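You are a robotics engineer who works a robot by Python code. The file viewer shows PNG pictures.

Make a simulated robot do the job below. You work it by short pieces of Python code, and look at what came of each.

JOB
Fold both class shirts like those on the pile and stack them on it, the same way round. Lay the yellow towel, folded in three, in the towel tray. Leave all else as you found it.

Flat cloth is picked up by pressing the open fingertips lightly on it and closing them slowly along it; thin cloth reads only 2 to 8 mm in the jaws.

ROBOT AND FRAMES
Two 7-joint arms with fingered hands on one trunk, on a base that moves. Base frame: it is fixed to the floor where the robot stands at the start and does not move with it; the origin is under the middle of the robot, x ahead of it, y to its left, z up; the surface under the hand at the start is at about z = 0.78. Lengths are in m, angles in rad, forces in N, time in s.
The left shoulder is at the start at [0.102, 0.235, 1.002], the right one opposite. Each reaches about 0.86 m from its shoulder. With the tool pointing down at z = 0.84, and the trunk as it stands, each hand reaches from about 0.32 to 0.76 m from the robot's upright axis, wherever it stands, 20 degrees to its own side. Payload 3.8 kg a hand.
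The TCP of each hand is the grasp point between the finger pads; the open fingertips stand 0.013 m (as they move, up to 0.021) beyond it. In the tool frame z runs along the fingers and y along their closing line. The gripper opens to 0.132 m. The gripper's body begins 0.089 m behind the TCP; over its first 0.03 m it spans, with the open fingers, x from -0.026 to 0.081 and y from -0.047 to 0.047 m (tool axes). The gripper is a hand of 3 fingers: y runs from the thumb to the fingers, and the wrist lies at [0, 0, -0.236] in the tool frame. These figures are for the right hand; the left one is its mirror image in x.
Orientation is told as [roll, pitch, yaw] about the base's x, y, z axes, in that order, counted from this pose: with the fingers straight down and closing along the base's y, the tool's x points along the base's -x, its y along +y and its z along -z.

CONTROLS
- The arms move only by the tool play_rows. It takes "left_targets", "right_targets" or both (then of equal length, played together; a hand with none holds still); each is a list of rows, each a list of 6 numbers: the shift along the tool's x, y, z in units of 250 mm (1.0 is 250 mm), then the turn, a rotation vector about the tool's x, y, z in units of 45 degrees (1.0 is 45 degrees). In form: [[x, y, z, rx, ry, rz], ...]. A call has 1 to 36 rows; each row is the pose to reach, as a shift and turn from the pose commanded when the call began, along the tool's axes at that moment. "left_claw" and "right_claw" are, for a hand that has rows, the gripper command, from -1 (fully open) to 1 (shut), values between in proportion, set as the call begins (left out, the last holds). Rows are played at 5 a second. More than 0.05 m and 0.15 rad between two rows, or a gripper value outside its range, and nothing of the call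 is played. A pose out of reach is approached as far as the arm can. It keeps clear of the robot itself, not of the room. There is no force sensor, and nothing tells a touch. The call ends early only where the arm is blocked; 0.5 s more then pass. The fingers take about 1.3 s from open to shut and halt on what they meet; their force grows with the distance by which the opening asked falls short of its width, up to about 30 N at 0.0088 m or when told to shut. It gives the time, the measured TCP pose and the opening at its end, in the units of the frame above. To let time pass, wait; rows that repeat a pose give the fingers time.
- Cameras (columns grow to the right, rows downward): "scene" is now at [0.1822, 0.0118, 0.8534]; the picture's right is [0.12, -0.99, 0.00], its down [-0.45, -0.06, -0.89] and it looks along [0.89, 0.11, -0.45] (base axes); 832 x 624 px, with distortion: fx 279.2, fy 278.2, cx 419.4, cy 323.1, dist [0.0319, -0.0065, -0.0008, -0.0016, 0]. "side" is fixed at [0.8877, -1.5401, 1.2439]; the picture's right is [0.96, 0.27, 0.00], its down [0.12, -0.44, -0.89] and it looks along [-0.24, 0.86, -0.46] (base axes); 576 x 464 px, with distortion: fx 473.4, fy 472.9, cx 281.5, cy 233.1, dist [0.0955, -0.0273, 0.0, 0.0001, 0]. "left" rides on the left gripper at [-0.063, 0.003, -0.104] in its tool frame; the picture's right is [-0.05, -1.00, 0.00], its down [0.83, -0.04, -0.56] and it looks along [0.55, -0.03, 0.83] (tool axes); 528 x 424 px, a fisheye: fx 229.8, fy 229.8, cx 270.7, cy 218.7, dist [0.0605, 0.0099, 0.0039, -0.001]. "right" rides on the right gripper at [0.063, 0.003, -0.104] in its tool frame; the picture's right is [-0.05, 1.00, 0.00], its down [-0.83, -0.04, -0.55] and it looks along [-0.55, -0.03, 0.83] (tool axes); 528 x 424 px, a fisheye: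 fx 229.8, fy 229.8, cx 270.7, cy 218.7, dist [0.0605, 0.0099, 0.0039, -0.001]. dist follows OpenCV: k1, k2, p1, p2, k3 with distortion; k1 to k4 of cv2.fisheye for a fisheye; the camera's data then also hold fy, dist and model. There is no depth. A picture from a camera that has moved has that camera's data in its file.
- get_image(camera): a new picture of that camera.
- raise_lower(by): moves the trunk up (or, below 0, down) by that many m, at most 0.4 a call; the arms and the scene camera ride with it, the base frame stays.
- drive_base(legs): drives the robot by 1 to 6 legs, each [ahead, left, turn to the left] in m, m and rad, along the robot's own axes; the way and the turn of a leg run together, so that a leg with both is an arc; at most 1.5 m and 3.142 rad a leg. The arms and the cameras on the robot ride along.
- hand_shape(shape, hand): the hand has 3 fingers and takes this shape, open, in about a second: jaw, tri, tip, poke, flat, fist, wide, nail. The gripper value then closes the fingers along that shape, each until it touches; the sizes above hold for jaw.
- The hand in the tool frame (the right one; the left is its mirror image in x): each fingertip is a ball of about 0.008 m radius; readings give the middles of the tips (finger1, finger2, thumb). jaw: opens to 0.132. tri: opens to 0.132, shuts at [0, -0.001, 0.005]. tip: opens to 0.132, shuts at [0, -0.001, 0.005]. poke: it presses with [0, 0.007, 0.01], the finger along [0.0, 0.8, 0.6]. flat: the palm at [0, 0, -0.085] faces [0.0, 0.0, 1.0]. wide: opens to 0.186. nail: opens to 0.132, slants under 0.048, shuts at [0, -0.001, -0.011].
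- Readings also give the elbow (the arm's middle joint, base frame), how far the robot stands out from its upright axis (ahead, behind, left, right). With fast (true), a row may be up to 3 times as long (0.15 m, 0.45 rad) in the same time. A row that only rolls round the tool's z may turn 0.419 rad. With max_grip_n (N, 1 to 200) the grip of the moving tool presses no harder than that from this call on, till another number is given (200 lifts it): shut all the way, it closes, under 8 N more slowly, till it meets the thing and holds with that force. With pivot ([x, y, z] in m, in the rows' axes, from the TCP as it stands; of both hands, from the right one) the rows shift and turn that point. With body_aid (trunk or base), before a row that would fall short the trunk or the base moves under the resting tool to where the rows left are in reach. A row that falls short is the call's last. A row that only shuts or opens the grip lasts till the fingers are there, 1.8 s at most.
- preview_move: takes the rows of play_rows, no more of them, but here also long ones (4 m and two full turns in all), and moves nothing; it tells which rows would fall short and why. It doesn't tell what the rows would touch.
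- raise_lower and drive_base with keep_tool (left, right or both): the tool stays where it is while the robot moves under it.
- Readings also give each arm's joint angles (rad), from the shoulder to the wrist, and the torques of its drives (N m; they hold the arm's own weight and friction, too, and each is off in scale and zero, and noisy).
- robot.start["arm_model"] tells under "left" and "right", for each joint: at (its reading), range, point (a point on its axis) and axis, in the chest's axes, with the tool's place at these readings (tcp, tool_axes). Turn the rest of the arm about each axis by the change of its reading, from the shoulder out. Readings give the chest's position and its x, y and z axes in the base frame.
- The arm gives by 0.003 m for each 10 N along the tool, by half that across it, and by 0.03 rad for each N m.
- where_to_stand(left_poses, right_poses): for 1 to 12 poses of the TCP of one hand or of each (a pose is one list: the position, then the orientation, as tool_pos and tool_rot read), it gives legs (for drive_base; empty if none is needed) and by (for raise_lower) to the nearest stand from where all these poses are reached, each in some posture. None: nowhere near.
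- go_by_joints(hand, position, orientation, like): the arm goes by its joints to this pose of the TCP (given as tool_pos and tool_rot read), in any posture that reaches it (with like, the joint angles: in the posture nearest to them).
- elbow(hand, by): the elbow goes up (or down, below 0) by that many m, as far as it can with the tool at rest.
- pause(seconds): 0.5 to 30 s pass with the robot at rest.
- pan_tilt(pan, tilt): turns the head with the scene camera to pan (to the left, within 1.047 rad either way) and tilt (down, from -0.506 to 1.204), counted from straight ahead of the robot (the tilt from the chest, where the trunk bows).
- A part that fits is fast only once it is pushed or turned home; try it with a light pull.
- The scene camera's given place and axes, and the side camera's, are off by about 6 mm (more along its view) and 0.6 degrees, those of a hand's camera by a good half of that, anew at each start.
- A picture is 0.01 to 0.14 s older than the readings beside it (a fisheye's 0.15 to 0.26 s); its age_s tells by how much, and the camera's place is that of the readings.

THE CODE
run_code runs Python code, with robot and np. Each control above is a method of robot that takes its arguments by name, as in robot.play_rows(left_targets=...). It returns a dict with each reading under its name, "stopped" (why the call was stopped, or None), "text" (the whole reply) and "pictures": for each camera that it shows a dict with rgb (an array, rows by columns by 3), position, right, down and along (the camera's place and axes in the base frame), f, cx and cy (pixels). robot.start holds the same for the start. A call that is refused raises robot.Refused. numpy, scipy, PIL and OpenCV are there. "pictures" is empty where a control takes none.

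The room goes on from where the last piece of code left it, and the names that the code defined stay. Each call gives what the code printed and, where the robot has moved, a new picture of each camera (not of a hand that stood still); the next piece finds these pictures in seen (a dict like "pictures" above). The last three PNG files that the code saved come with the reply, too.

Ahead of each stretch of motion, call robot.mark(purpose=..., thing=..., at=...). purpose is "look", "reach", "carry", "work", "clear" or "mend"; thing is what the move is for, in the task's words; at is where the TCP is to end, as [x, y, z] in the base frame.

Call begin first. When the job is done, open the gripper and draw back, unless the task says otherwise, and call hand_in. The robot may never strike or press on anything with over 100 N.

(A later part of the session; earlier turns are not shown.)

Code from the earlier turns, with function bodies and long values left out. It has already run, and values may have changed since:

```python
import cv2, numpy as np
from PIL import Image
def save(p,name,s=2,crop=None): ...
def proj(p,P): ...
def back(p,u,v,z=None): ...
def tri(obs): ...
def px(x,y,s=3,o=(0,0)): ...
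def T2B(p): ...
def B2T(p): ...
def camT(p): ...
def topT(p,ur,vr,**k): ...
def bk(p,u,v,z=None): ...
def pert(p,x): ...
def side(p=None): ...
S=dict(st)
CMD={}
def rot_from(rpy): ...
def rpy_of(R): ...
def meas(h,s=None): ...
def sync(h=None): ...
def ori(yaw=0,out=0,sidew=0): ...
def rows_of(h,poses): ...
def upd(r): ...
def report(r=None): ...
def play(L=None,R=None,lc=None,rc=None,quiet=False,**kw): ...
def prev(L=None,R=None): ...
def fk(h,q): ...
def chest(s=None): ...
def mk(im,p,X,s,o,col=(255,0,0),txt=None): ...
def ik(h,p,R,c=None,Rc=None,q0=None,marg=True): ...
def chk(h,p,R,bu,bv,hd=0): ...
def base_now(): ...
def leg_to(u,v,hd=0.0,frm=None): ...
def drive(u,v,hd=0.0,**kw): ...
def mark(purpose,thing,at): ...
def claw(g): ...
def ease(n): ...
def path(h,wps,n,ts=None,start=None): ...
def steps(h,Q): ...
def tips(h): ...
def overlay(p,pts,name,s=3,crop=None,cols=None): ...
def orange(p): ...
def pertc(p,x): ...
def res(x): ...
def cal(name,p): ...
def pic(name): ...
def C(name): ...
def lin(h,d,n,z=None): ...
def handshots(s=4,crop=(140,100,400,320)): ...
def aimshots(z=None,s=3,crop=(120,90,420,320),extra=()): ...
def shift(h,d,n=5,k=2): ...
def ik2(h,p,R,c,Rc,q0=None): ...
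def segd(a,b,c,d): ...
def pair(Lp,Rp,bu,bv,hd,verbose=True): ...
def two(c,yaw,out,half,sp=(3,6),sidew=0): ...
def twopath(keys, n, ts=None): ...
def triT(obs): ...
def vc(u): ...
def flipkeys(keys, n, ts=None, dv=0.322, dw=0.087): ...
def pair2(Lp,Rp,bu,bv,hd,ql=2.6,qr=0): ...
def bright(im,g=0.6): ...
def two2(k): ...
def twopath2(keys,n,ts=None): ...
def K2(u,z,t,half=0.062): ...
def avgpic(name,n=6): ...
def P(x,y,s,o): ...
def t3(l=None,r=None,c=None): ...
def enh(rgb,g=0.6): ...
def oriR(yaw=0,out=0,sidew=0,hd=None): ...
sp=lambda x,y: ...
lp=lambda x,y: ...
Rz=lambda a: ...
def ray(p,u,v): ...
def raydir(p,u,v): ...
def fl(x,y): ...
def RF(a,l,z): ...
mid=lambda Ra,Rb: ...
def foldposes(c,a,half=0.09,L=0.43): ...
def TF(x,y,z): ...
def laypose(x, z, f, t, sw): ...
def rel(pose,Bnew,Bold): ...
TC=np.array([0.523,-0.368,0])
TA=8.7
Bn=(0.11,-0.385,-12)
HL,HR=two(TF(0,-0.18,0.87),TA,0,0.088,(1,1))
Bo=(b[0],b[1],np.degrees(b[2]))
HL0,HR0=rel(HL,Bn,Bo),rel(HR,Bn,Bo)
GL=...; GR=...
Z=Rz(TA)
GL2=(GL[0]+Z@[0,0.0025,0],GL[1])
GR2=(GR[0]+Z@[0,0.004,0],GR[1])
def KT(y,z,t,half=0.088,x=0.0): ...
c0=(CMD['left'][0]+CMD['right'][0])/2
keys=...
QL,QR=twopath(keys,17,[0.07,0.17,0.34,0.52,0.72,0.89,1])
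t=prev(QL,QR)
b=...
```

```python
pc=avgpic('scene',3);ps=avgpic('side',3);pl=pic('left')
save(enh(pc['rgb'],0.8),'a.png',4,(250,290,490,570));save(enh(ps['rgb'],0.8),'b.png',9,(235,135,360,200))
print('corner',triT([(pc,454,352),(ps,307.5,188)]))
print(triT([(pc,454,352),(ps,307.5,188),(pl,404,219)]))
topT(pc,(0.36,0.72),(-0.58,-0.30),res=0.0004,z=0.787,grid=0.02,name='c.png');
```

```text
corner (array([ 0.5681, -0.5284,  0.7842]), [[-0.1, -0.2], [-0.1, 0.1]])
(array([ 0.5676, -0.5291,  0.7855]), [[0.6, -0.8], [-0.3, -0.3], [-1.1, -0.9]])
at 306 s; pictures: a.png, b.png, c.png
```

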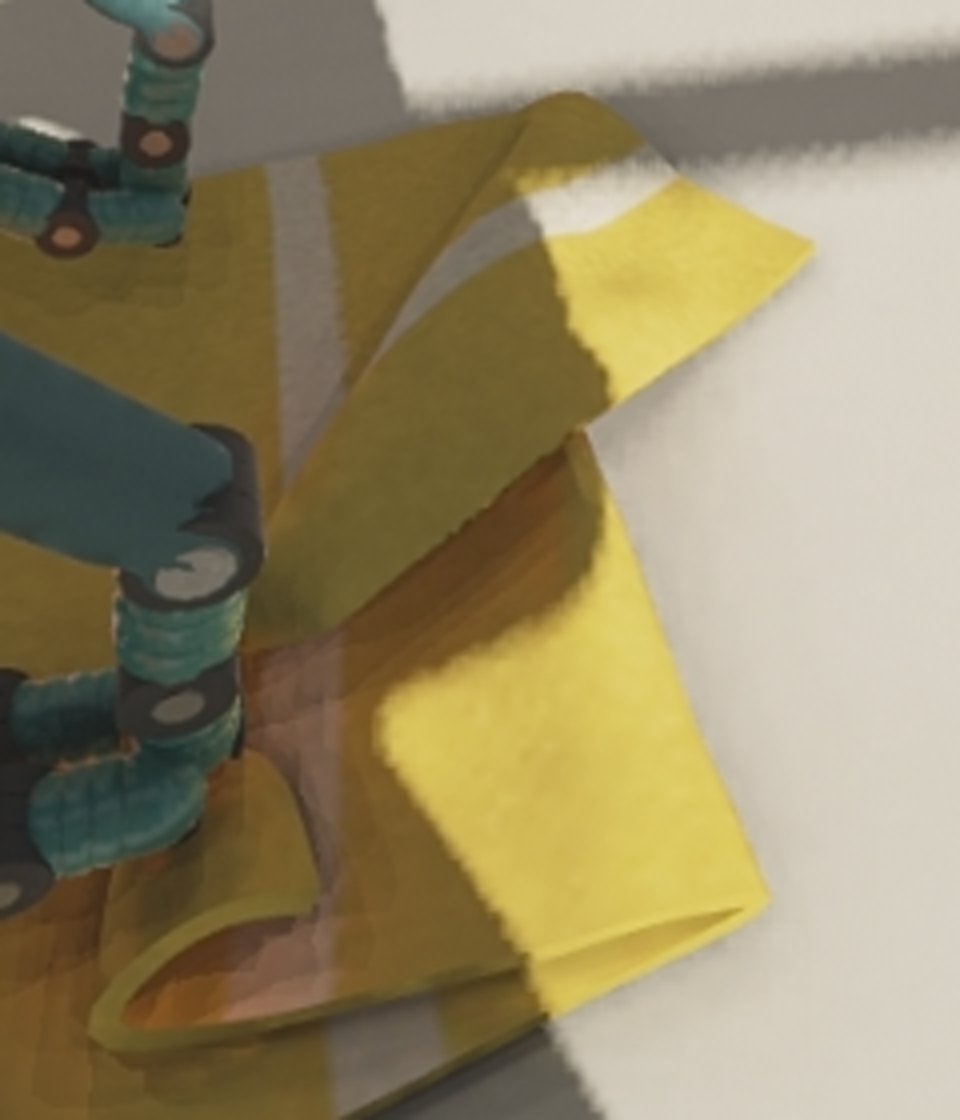

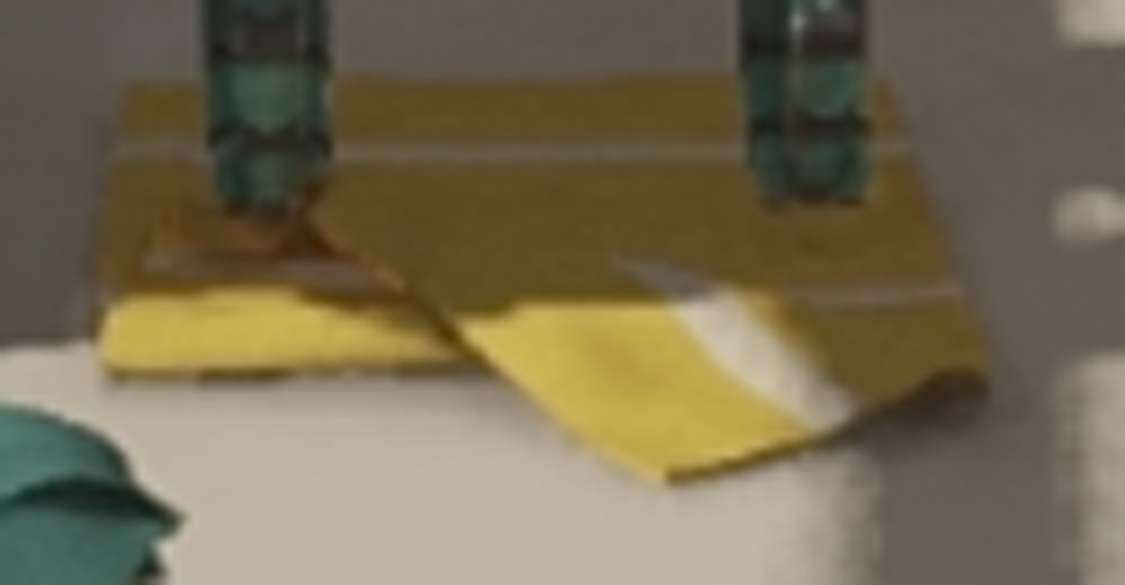

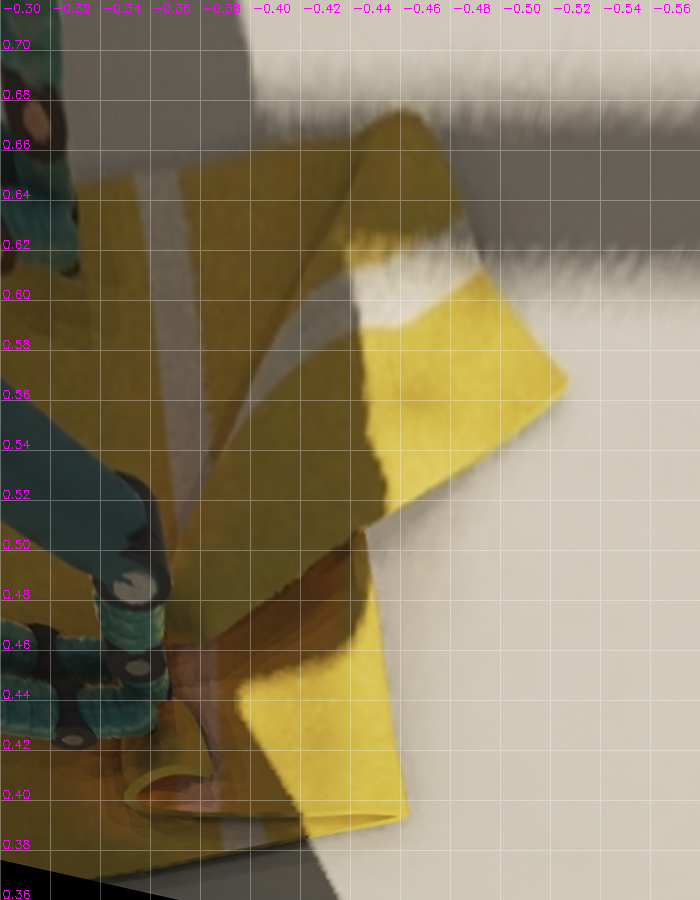

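```python
Cn=np.array([0.568,-0.529,0]);e1=np.array([-0.58,0.815,0]);n1=np.array([0.815,0.58,0])
E=Cn+0.03*e1; g=E+0.021*n1; g[2]=0.792
RG=Rz(-54)@ori(0,0,5)
b=base_now();Bo=(b[0],b[1],np.degrees(b[2]))
pair((g,RG),CMD['right'],*Bo)
hov=g+[0,0,0.036]
QL=path('left',[([0.603,-0.36,0.85],Rz(0)@ori(0,-1,-15)),([0.585,-0.45,0.86],Rz(-38)@ori(0,0,0)),(hov,RG)],12)
t=prev(QL+[(g,RG)],None);print(steps('left',QL),t[:300])
if t.startswith('every'):
    mark('mend','yellow towel',g)
    r=play(QL,None,claw(0.038),None);aimshots(0.785)
```

```text
ep 0.000 0.000 marg L j6 0.70 R j6 0.38 arms 0.123 head 0.155
(np.float64(0.0201), 0.132) every row is in reach
left fingertips at the last pose, as now bent (base frame): [[0.648, -0.403, 0.79], [0.632, -0.385, 0.788], [0.639, -0.395, 0.791]]
left uvz [ 0.5673 -0.4914  0.828 ] err mm [-0.4  1.   0. ] angerr 0.006 gap 0.0372 q [ 1.63  0.49 -1.39  1.53 -1.79  1.48 -0.91]
right uvz [ 0.4324 -0.3567  0.8135] err mm [-0.   0.8  0.5] angerr 0.006 gap 0.0002 q [ 1.74  0.   -1.54  1.53  1.37 -1.74 -0.02]
t 308.8 stopped None
at 309 s; pictures: scene, left, side, hands.png
```

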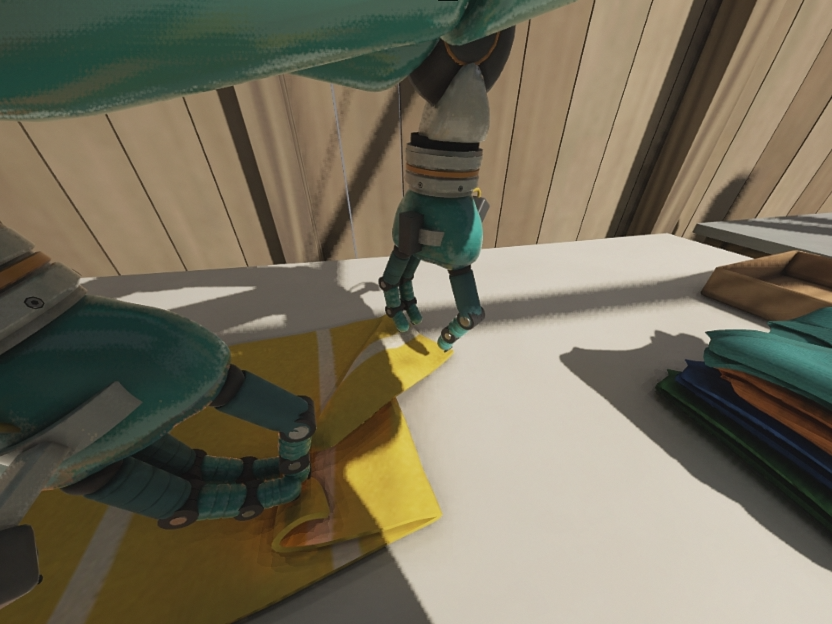

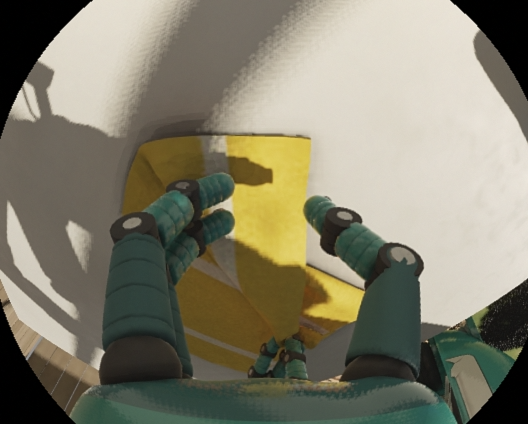

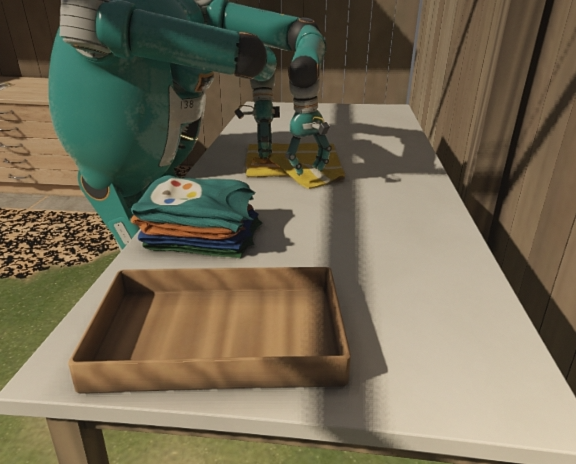

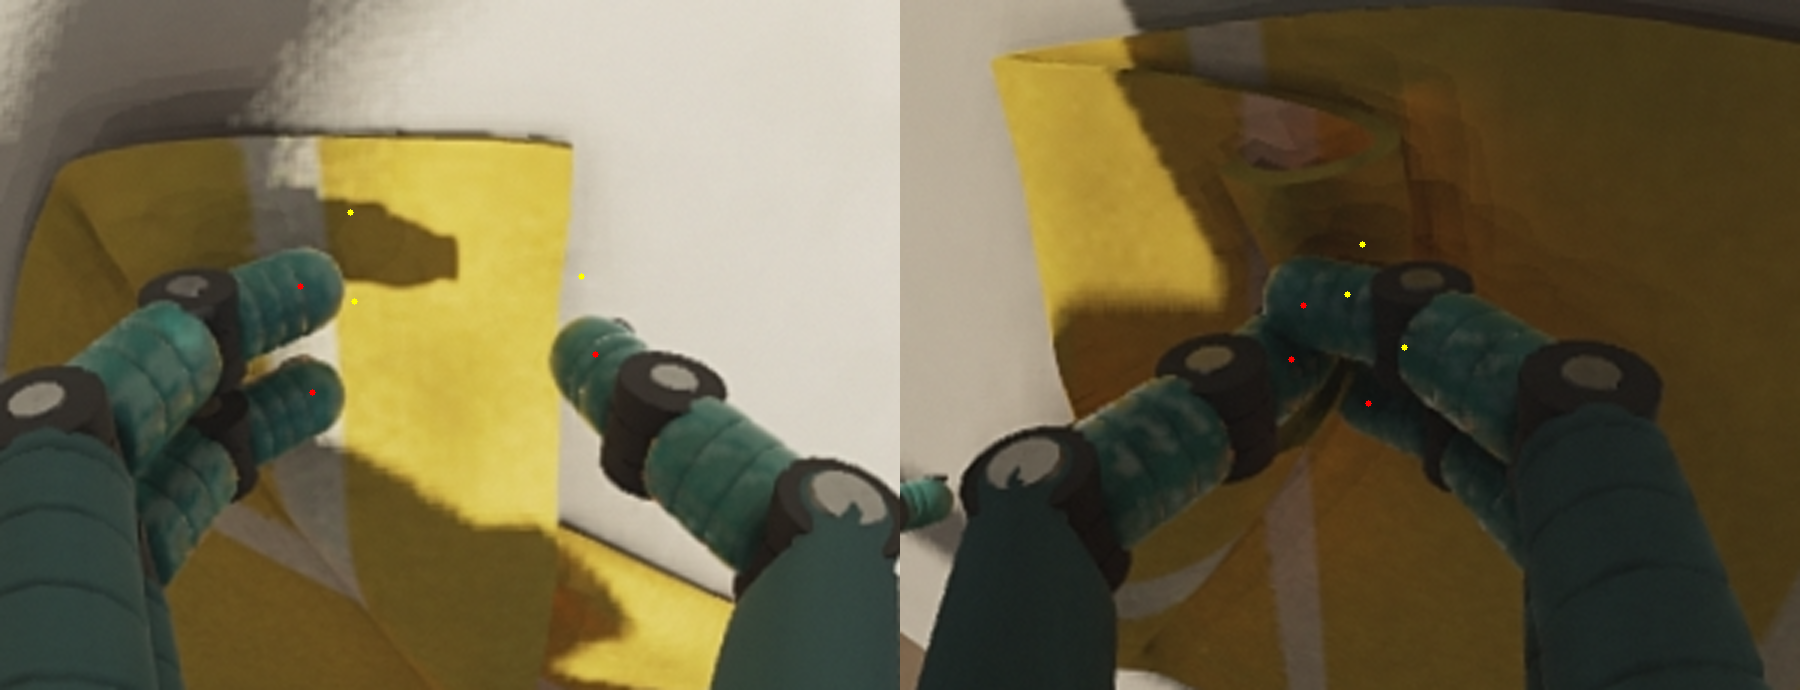

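```python
g2=g-0.002*n1
r=play(path('left',[(g2,RG)],4),None)
print(tips('left').round(4))
r=play(shift('left',0.017*n1,5,3),None,1,None,max_grip_n=7)
print(tips('left').round(4),S['left_fingertips'])
p=pic('left');a=cv2.resize(enh(p['rgb'],0.8)[90:300,150:390],None,fx=4,fy=4,interpolation=cv2.INTER_CUBIC)
p=pic('scene');b=cv2.resize(enh(p['rgb'],0.8)[290:395,370:490],None,fx=8,fy=8,interpolation=cv2.INTER_CUBIC)
Image.fromarray(np.hstack([a,b])).save('a.png')
```

```text
left uvz [ 0.5625 -0.4913  0.7975] err mm [-3.5  2.2  5.5] angerr 0.004 gap 0.0378 q [ 1.58  0.46 -1.42  1.5  -1.83  1.43 -0.91]
right uvz [ 0.4319 -0.3567  0.8133] err mm [-0.5  0.9  0.3] angerr 0.006 gap 0.0002 q [ 1.74  0.   -1.54  1.53  1.37 -1.74 -0.03]
t 310.1 stopped None
[[ 0.5915 -0.4847  0.7953]
 [ 0.5773 -0.4664  0.7948]
 [ 0.5409 -0.5068  0.7915]]
left uvz [ 0.5779 -0.4838  0.7945] err mm [-2.  -0.1  2.5] angerr 0.008 gap 0.0048 q [ 1.58  0.49 -1.41  1.48 -1.83  1.42 -0.95]
right uvz [ 0.4322 -0.3567  0.8135] err mm [-0.2  0.9  0.5] angerr 0.006 gap 0.0002 q [ 1.74  0.   -1.54  1.53  1.37 -1.74 -0.02]
t 311.6 stopped None
[[ 0.5917 -0.4882  0.7904]
 [ 0.5795 -0.469   0.7904]
 [ 0.5679 -0.4904  0.7895]] [[-0.0116, 0.0081, 0.0049], [0.0111, 0.0096, 0.0049], [0.0006, -0.0124, 0.0039]]
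at 312 s; pictures: scene, left, side, a.png
```

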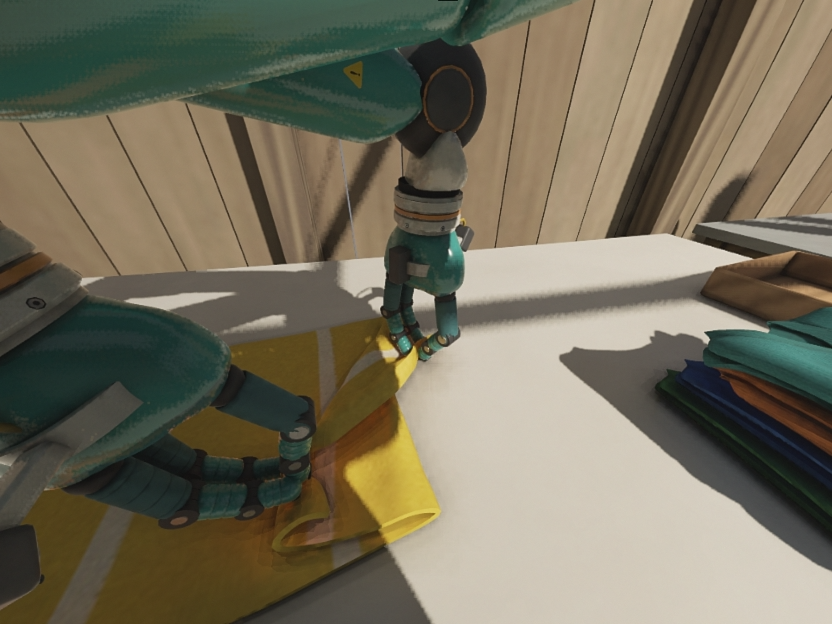

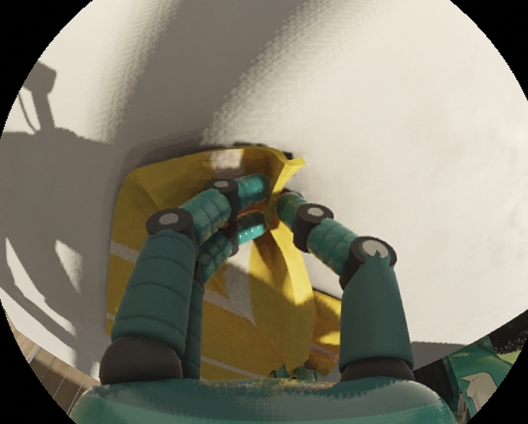

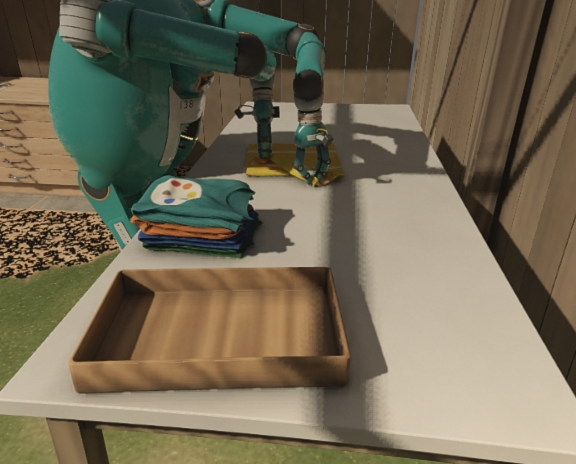

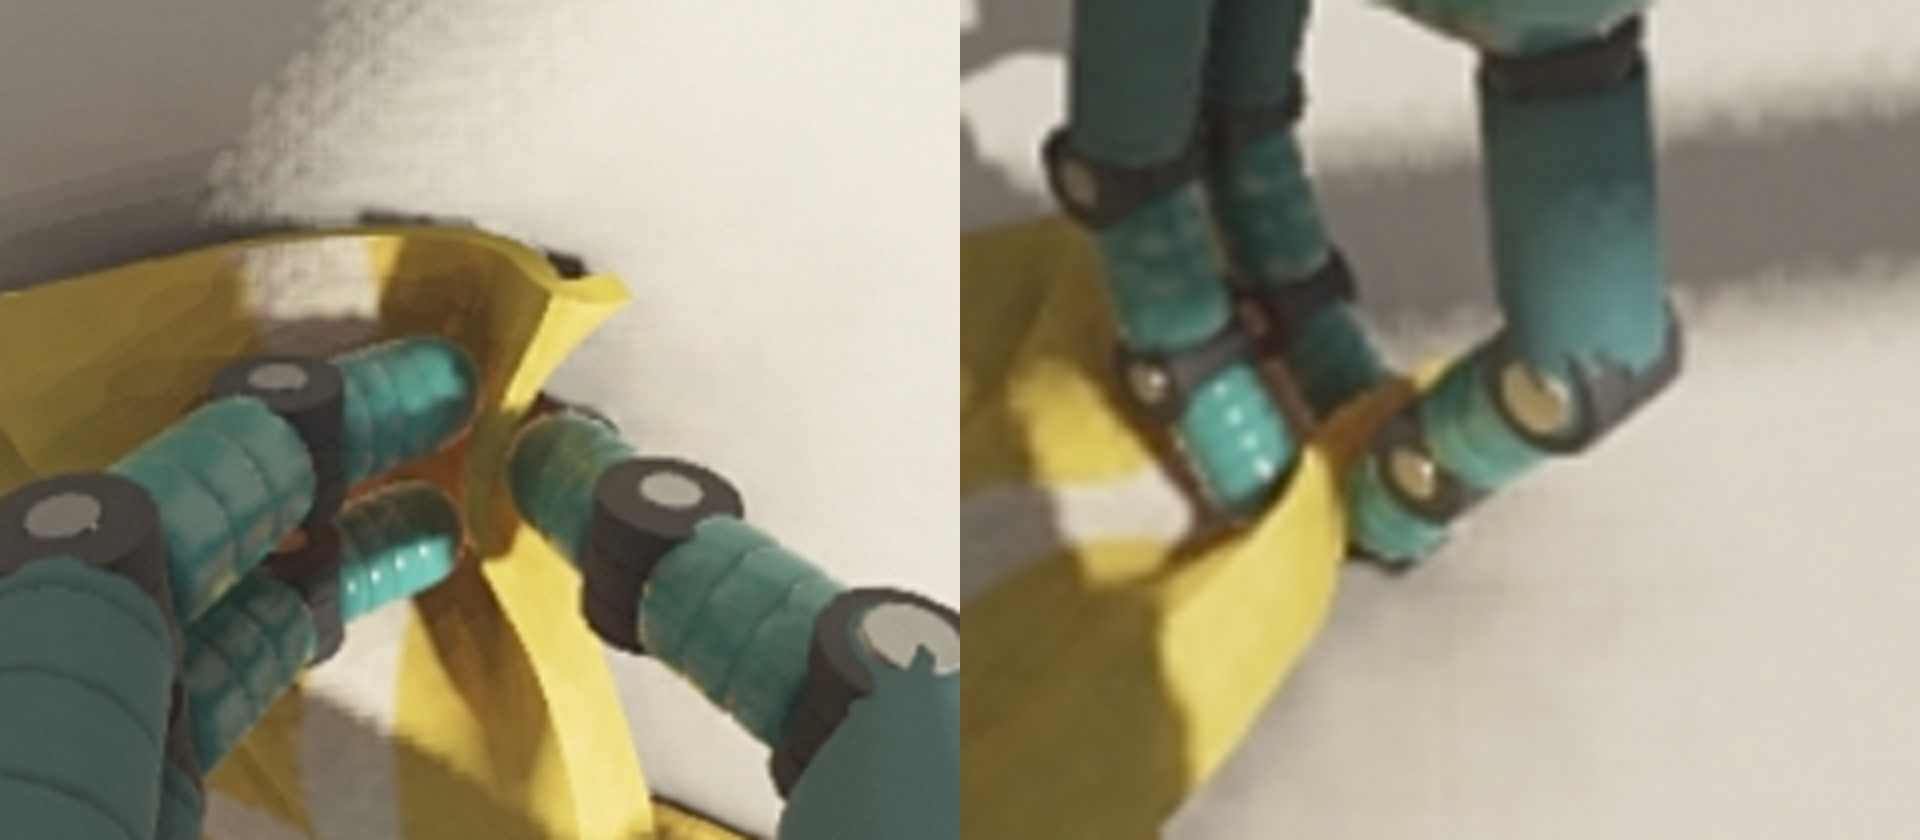

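```python
p0,_=CMD['left'];print(Z.T@(p0-TC))
W=[(p0+[0,0,0.008],RG),(TF(0.047,-0.113,0.84),Rz(-47)@ori(0,0,2)),(TF(0.066,-0.072,0.873),Rz(-30)@ori(0,0,-5)),(TF(0.093,-0.018,0.862),Rz(-6)@ori(0,-1,-15)),(TF(0.102,0.012,0.833),Rz(5)@ori(0,-1,-21)),(TF(0.105,0.024,0.813),Rz(TA)@ori(0,-1,-23))]
QL=path('left',W,15,[0.08,0.25,0.46,0.72,0.89,1])
print([round(float(np.linalg.norm(q[0]-CMD['right'][0])),3) for q in QL])
t=prev(QL,None);print(steps('left',QL),t[:100])
if t.startswith('every') and steps('left',QL)[1]<0.15:
    mark('mend','yellow towel',QL[-1][0])
    r=play(QL,None,1,None,max_grip_n=20)
    handshots(3,(110,60,420,330))
    pc=pic('scene');save(enh(pc['rgb'],0.8),'a.png',4,(230,290,490,570))
    topT(pc,(0.34,0.72),(-0.56,-0.26),res=0.0005,z=0.79,grid=0.02,name='c.png');
```

```text
[ 0.0387885  -0.12295188  0.792     ]
[0.195, 0.195, 0.194, 0.194, 0.194, 0.193, 0.191, 0.19, 0.191, 0.192, 0.192, 0.191, 0.192, 0.192, 0.193]
(np.float64(0.0247), 0.152) every row is in reach
left fingertips at the last pose, as now bent (base frame): [[0.678, -0.216, 0
at 312 s; pictures: scene, side
```

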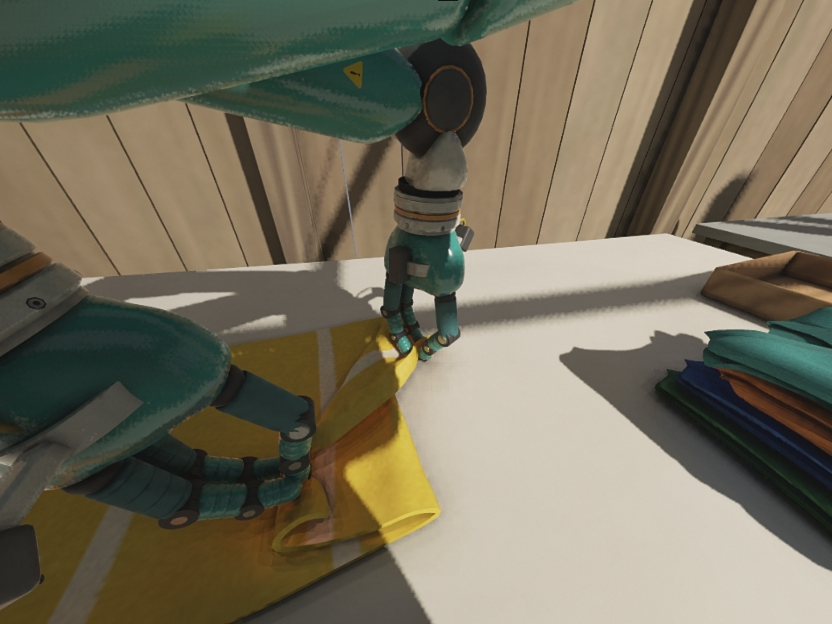

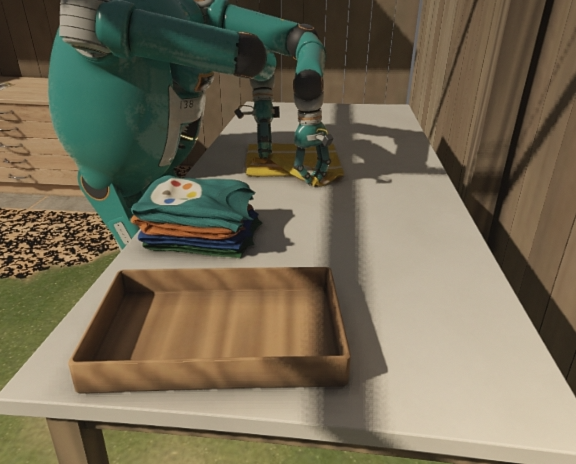

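```python
QL=path('left',W,17,[0.08,0.25,0.46,0.72,0.89,1])
t=prev(QL,None);print(steps('left',QL),t[:100])
if t.startswith('every') and steps('left',QL)[1]<0.15:
    mark('mend','yellow towel',QL[-1][0])
    r=play(QL,None,1,None,max_grip_n=20)
    handshots(3,(110,60,420,330))
    pc=pic('scene');save(enh(pc['rgb'],0.8),'a.png',4,(230,290,490,570))
    topT(pc,(0.34,0.72),(-0.56,-0.26),res=0.0005,z=0.79,grid=0.02,name='c.png');
```

```text
(np.float64(0.0225), 0.135) every row is in reach
left fingertips at the last pose, as now bent (base frame): [[0.678, -0.216, 0
left uvz [ 0.6237 -0.3281  0.8141] err mm [0.5 0.3 1.1] angerr 0.003 gap 0.0001 q [ 1.18  1.12 -1.1   1.8  -1.68  1.03 -0.33]
right uvz [ 0.4326 -0.3567  0.8135] err mm [0.2 0.9 0.5] angerr 0.006 gap 0.0002 q [ 1.74  0.   -1.54  1.53  1.37 -1.74 -0.02]
t 316.6 stopped None
at 317 s; pictures: scene, left, side, hands.png, a.png, c.png
```

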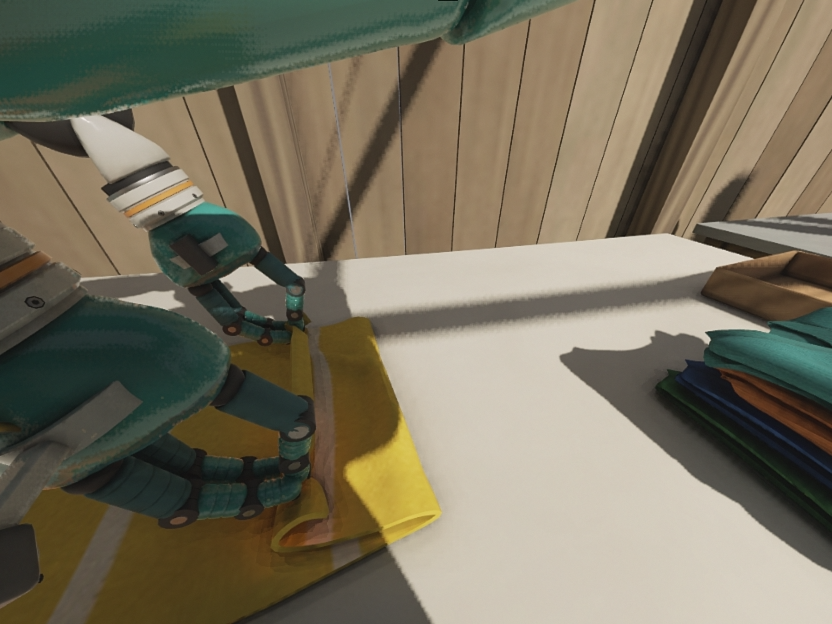

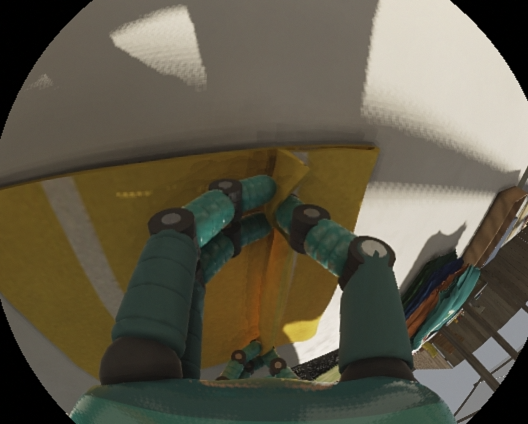

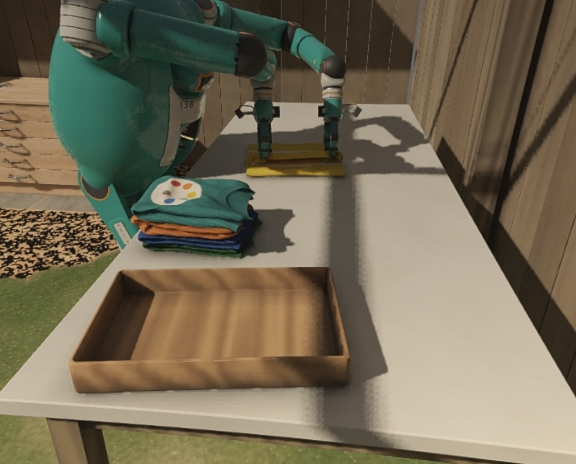

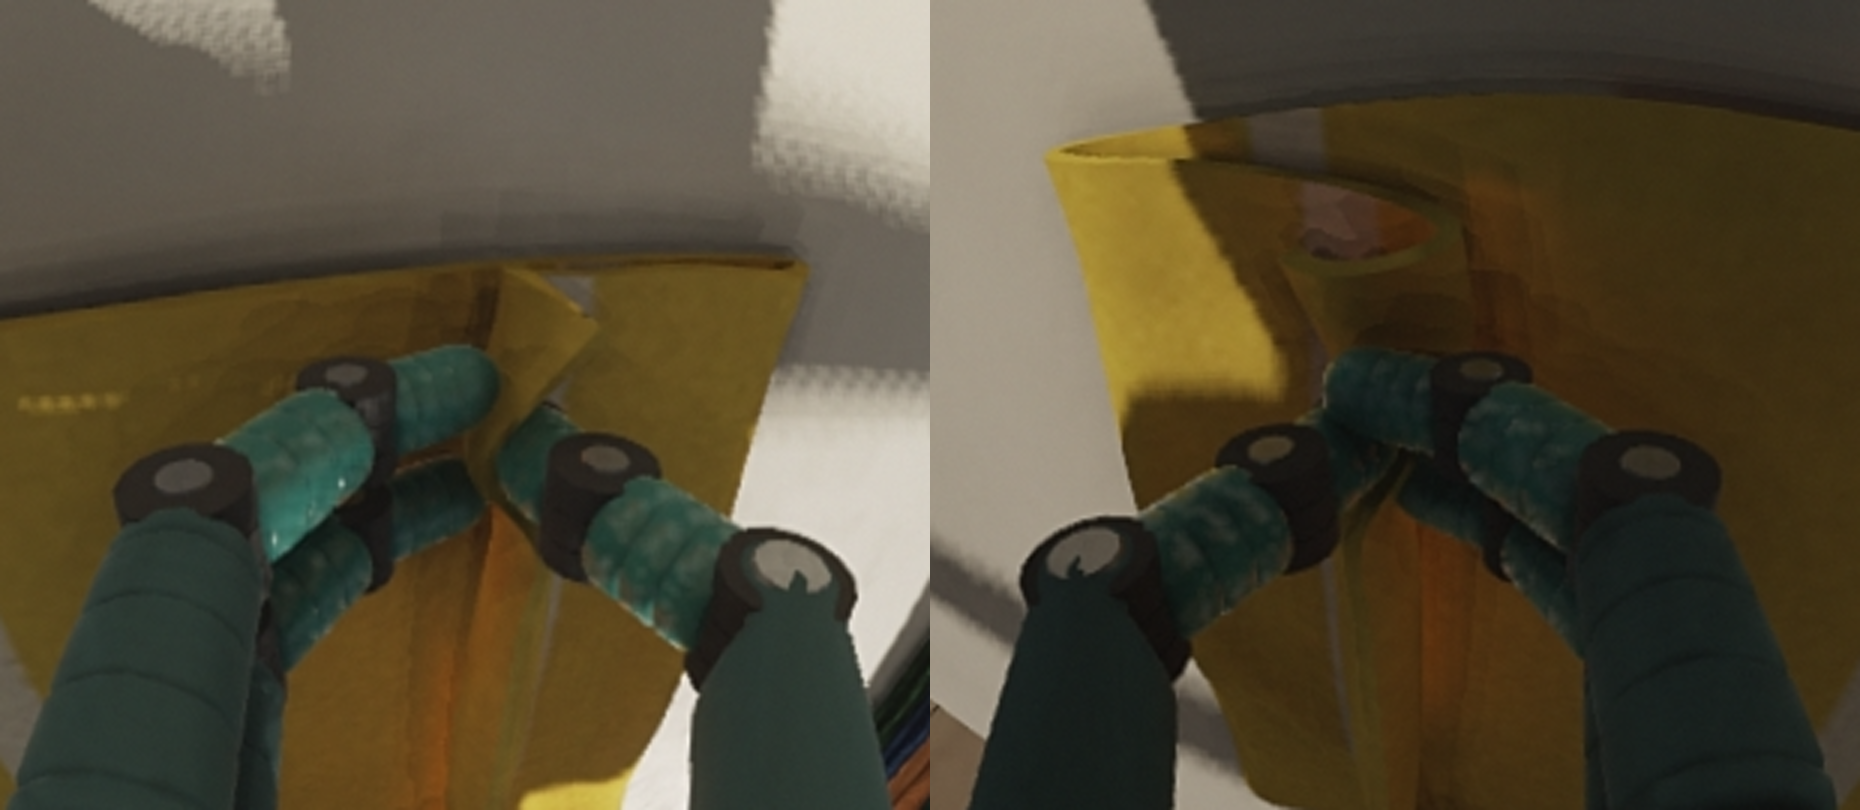

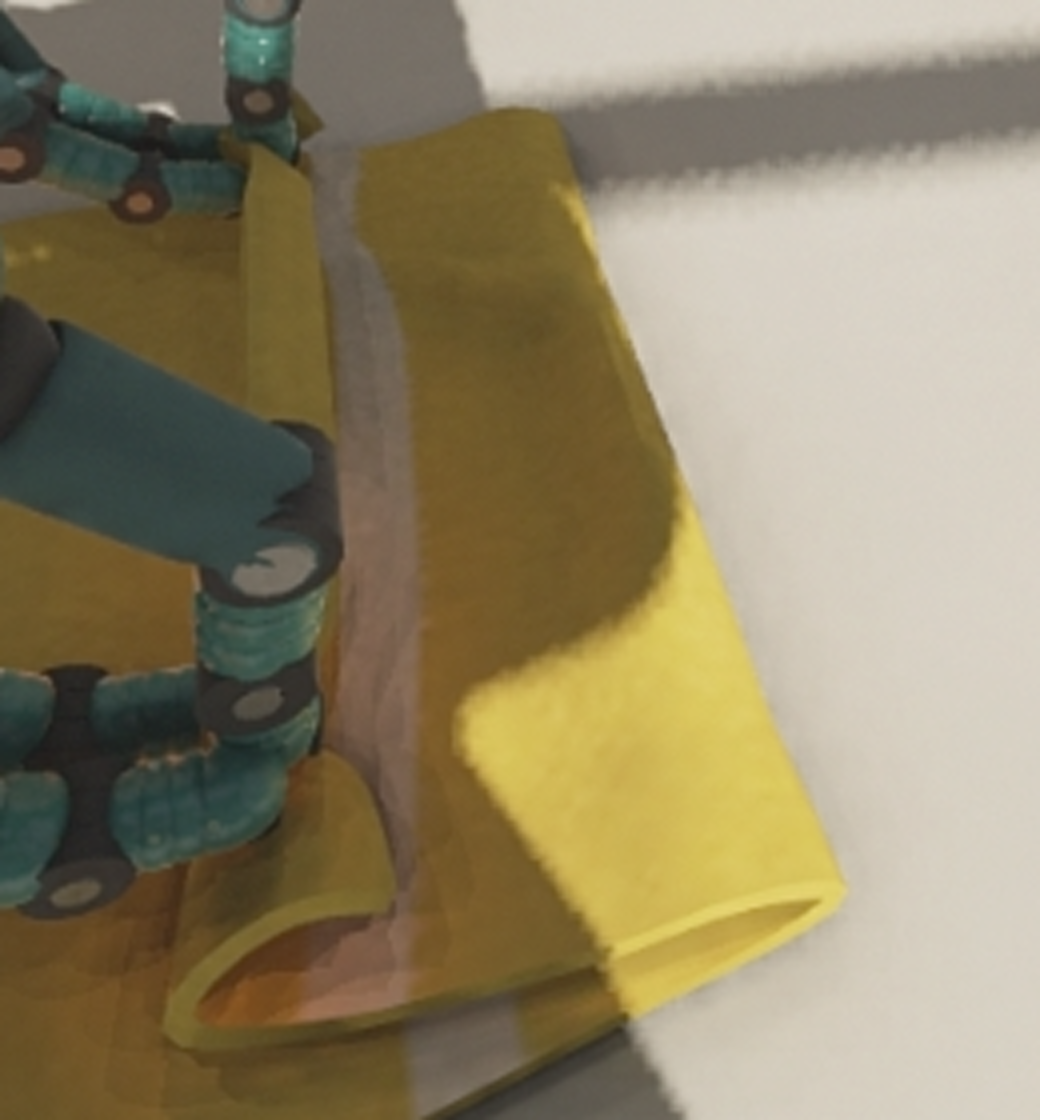

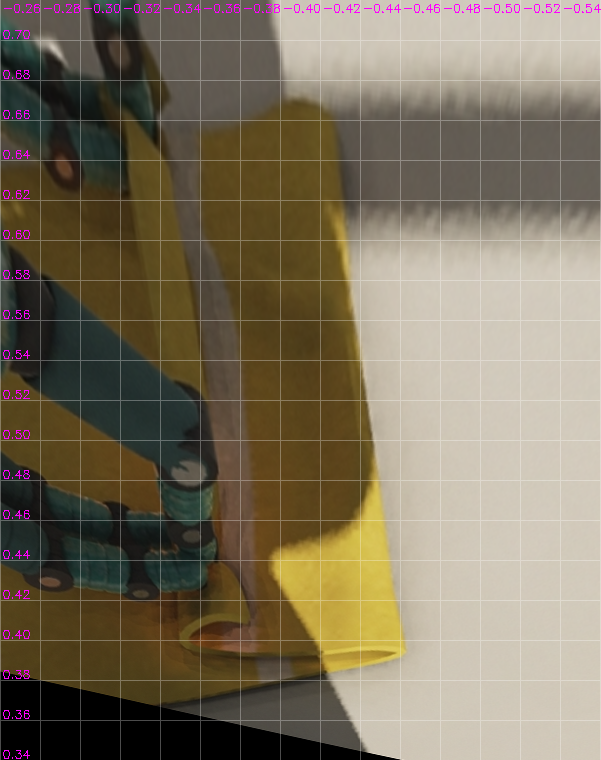

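```python
def PT(x,y,z,t,sp): return (TF(x,y,z),Rz(TA)@ori(0,sp,t))
WL=[PT(0.105,0.030,0.817,-23,-1),PT(0.105,0.052,0.828,-20,-1),PT(0.10,0.11,0.858,-12,-1),PT(0.094,0.18,0.85,-6,-1),PT(0.092,0.201,0.827,-5,-1)]
WR=[PT(-0.088,0.030,0.817,-23,1),PT(-0.088,0.052,0.828,-20,1),PT(-0.089,0.11,0.858,-12,1),PT(-0.09,0.18,0.85,-6,1),PT(-0.09,0.201,0.827,-5,1)]
ts=[0.14,0.32,0.58,0.85,1]
QL=path('left',WL,15,ts);QR=path('right',WR,15,ts)
t=prev(QL+[PT(0.092,0.201,0.792,-5,-1)],QR+[PT(-0.09,0.201,0.792,-5,1)]);print(steps('left',QL),t[:400])
if t.startswith('every'):
    mark('clear','yellow towel',WR[2][0])
    r=play(QL[:8],QR[:8],claw(0.038),claw(0.038),quiet=True)
    mark('reach','yellow towel',QR[-1][0])
    r=play(QL[8:],QR[8:])
    aimshots(0.785)
    pc=pic('scene');topT(pc,(0.32,0.72),(-0.52,-0.20),res=0.0005,z=0.789,grid=0.02,name='c.png');
```

```text
(np.float64(0.0241), 0.047) every row is in reach
left fingertips at the last pose, as now bent (base frame): [[0.611, -0.052, 0.787], [0.588, -0.059, 0.787], [0.604, -0.068, 0.789]]
right fingertips at the last pose, as now bent (base frame): [[0.418, -0.123, 0.792], [0.438, -0.107, 0.787], [0.431, -0.124, 0.789]]
left uvz [ 0.5833 -0.1552  0.8291] err mm [-0.2  0.2  2.1] angerr 0.004 gap 0.0391 q [ 1.14  1.48 -1.14  1.99 -1.62  1.2  -0.42]
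right uvz [ 0.4039 -0.1841  0.8285] err mm [ 0.2 -1.2  1.5] angerr 0.004 gap 0.0381 q [ 1.78 -0.33 -1.38  1.14  1.35 -1.56 -0.1 ]
t 321.8 stopped None
at 322 s; pictures: scene, right, left, side, hands.png, c.png
```

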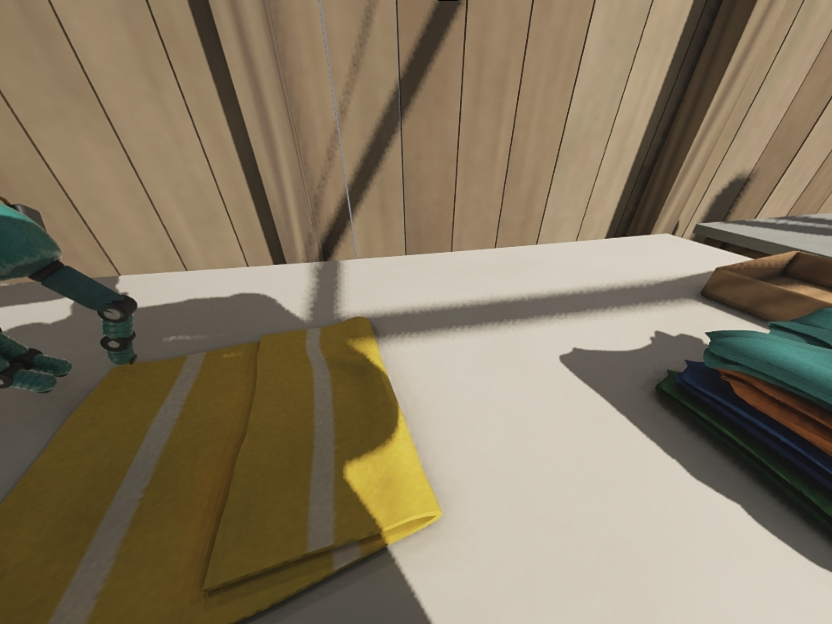

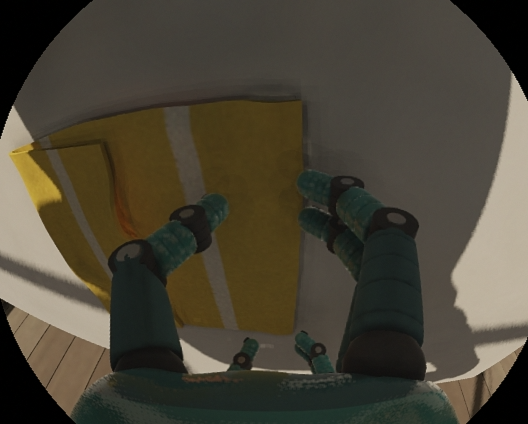

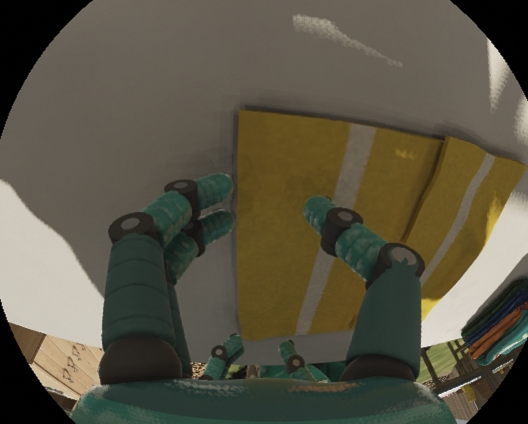

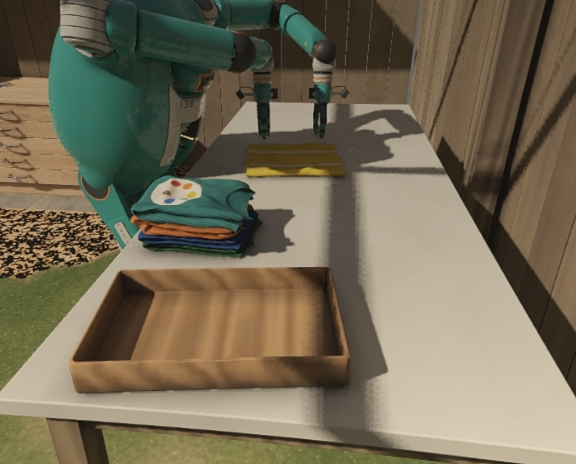

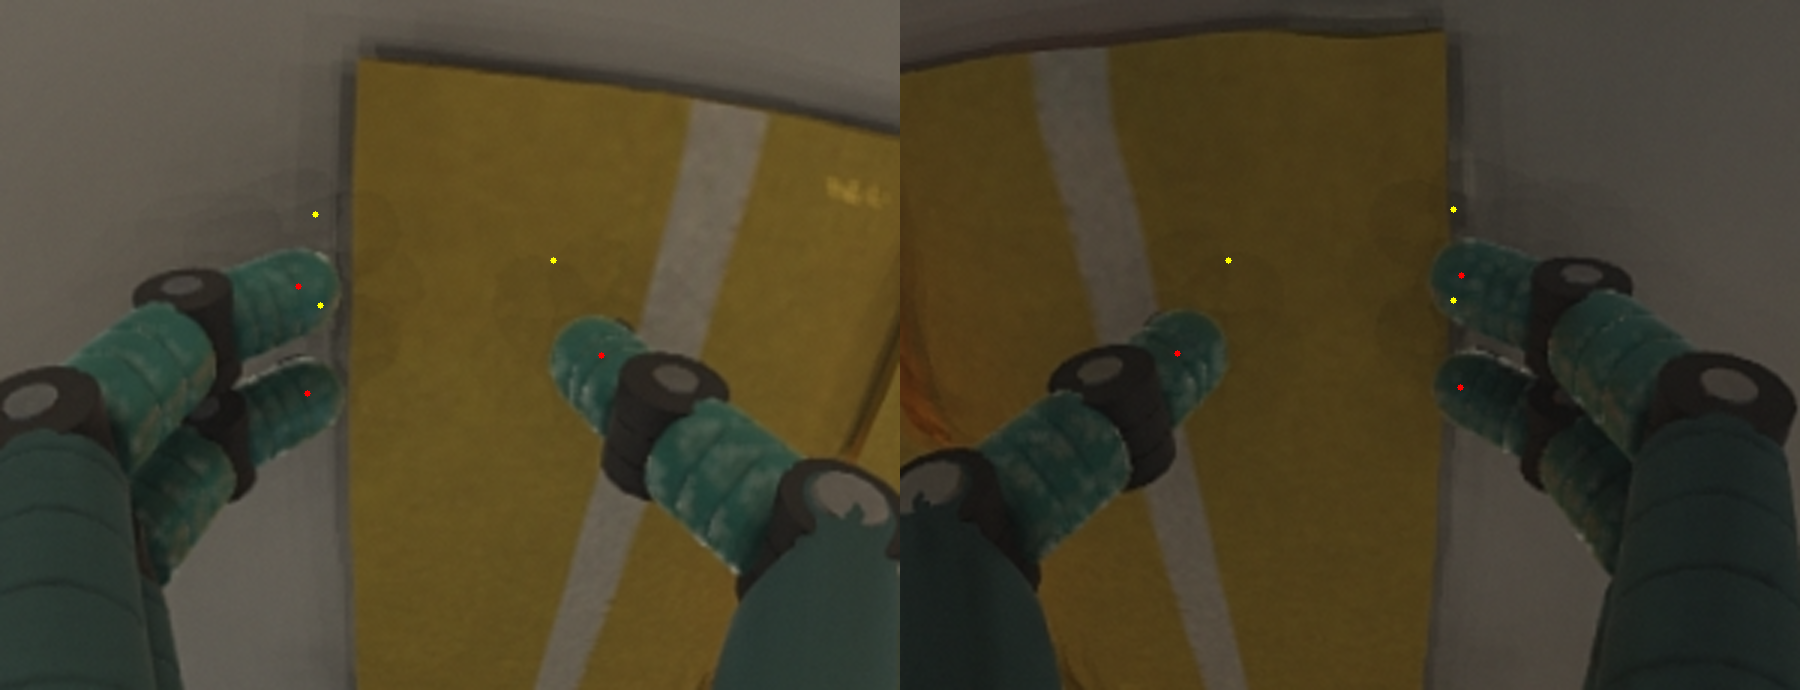

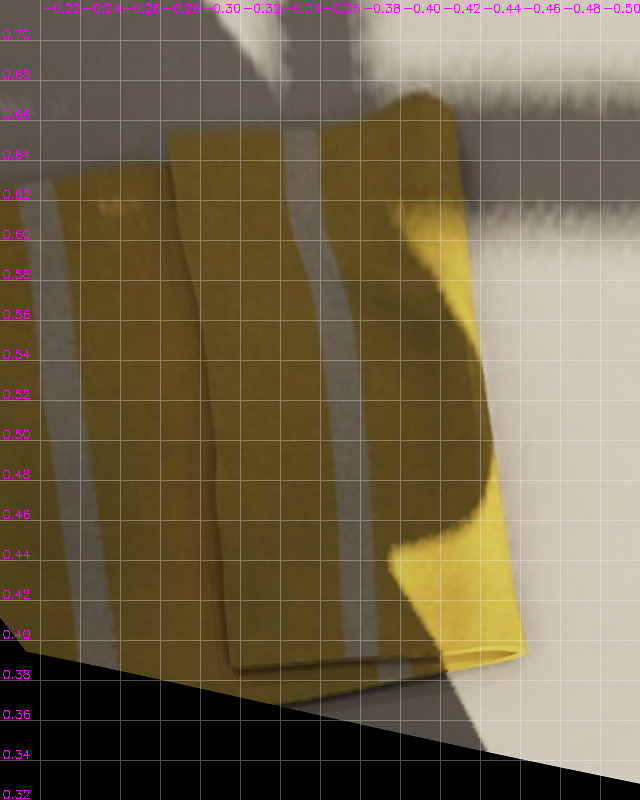

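```python
r=play(path('left',[PT(0.092,0.200,0.7915,-5,-1)],4),path('right',[PT(-0.09,0.2055,0.7915,-5,1)],4))
print(tips('left').round(4),tips('right').round(4))
mark('work','yellow towel',TF(-0.09,0.188,0.7915))
r=play(shift('left',Z@[0,-0.017,0],5,3),shift('right',Z@[0,-0.017,0],5,3),1,1,max_grip_n=7)
print(S['left_fingertips'],S['right_fingertips']);handshots(3)
im=np.array(Image.open('hands.png'));Image.fromarray(enh(im,0.6)).save('hands.png')
```

```text
left uvz [ 0.5837 -0.1554  0.7959] err mm [0.  0.9 4.4] angerr 0.008 gap 0.0395 q [ 1.1   1.42 -1.16  1.95 -1.69  1.16 -0.41]
right uvz [ 0.405  -0.179   0.7946] err mm [ 2.  -0.5  3.1] angerr 0.009 gap 0.0396 q [ 1.72 -0.36 -1.43  1.07  1.31 -1.5  -0.13]
t 323.1 stopped None
[[ 0.5911 -0.1277  0.7882]
 [ 0.5677 -0.1313  0.7887]
 [ 0.5879 -0.1831  0.7941]] [[ 0.3903 -0.1573  0.7884]
 [ 0.4128 -0.1518  0.7886]
 [ 0.4094 -0.2064  0.7927]]
left uvz [ 0.5866 -0.1723  0.7951] err mm [0.4 0.9 3.6] angerr 0.007 gap 0.0073 q [ 1.12  1.38 -1.16  1.94 -1.71  1.18 -0.38]
right uvz [ 0.4056 -0.1976  0.7956] err mm [ 0.1 -2.3  4.1] angerr 0.005 gap 0.0086 q [ 1.71 -0.3  -1.44  1.16  1.31 -1.51 -0.11]
t 324.6 stopped None
[[-0.0118, 0.0202, 0.0052], [0.0119, 0.0121, 0.0062], [0.0001, -0.0101, 0.005]] [[0.012, 0.0143, 0.0051], [-0.012, 0.0145, 0.0049], [0.0001, -0.0116, 0.0048]]
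at 325 s; pictures: scene, right, left, side, hands.png
```

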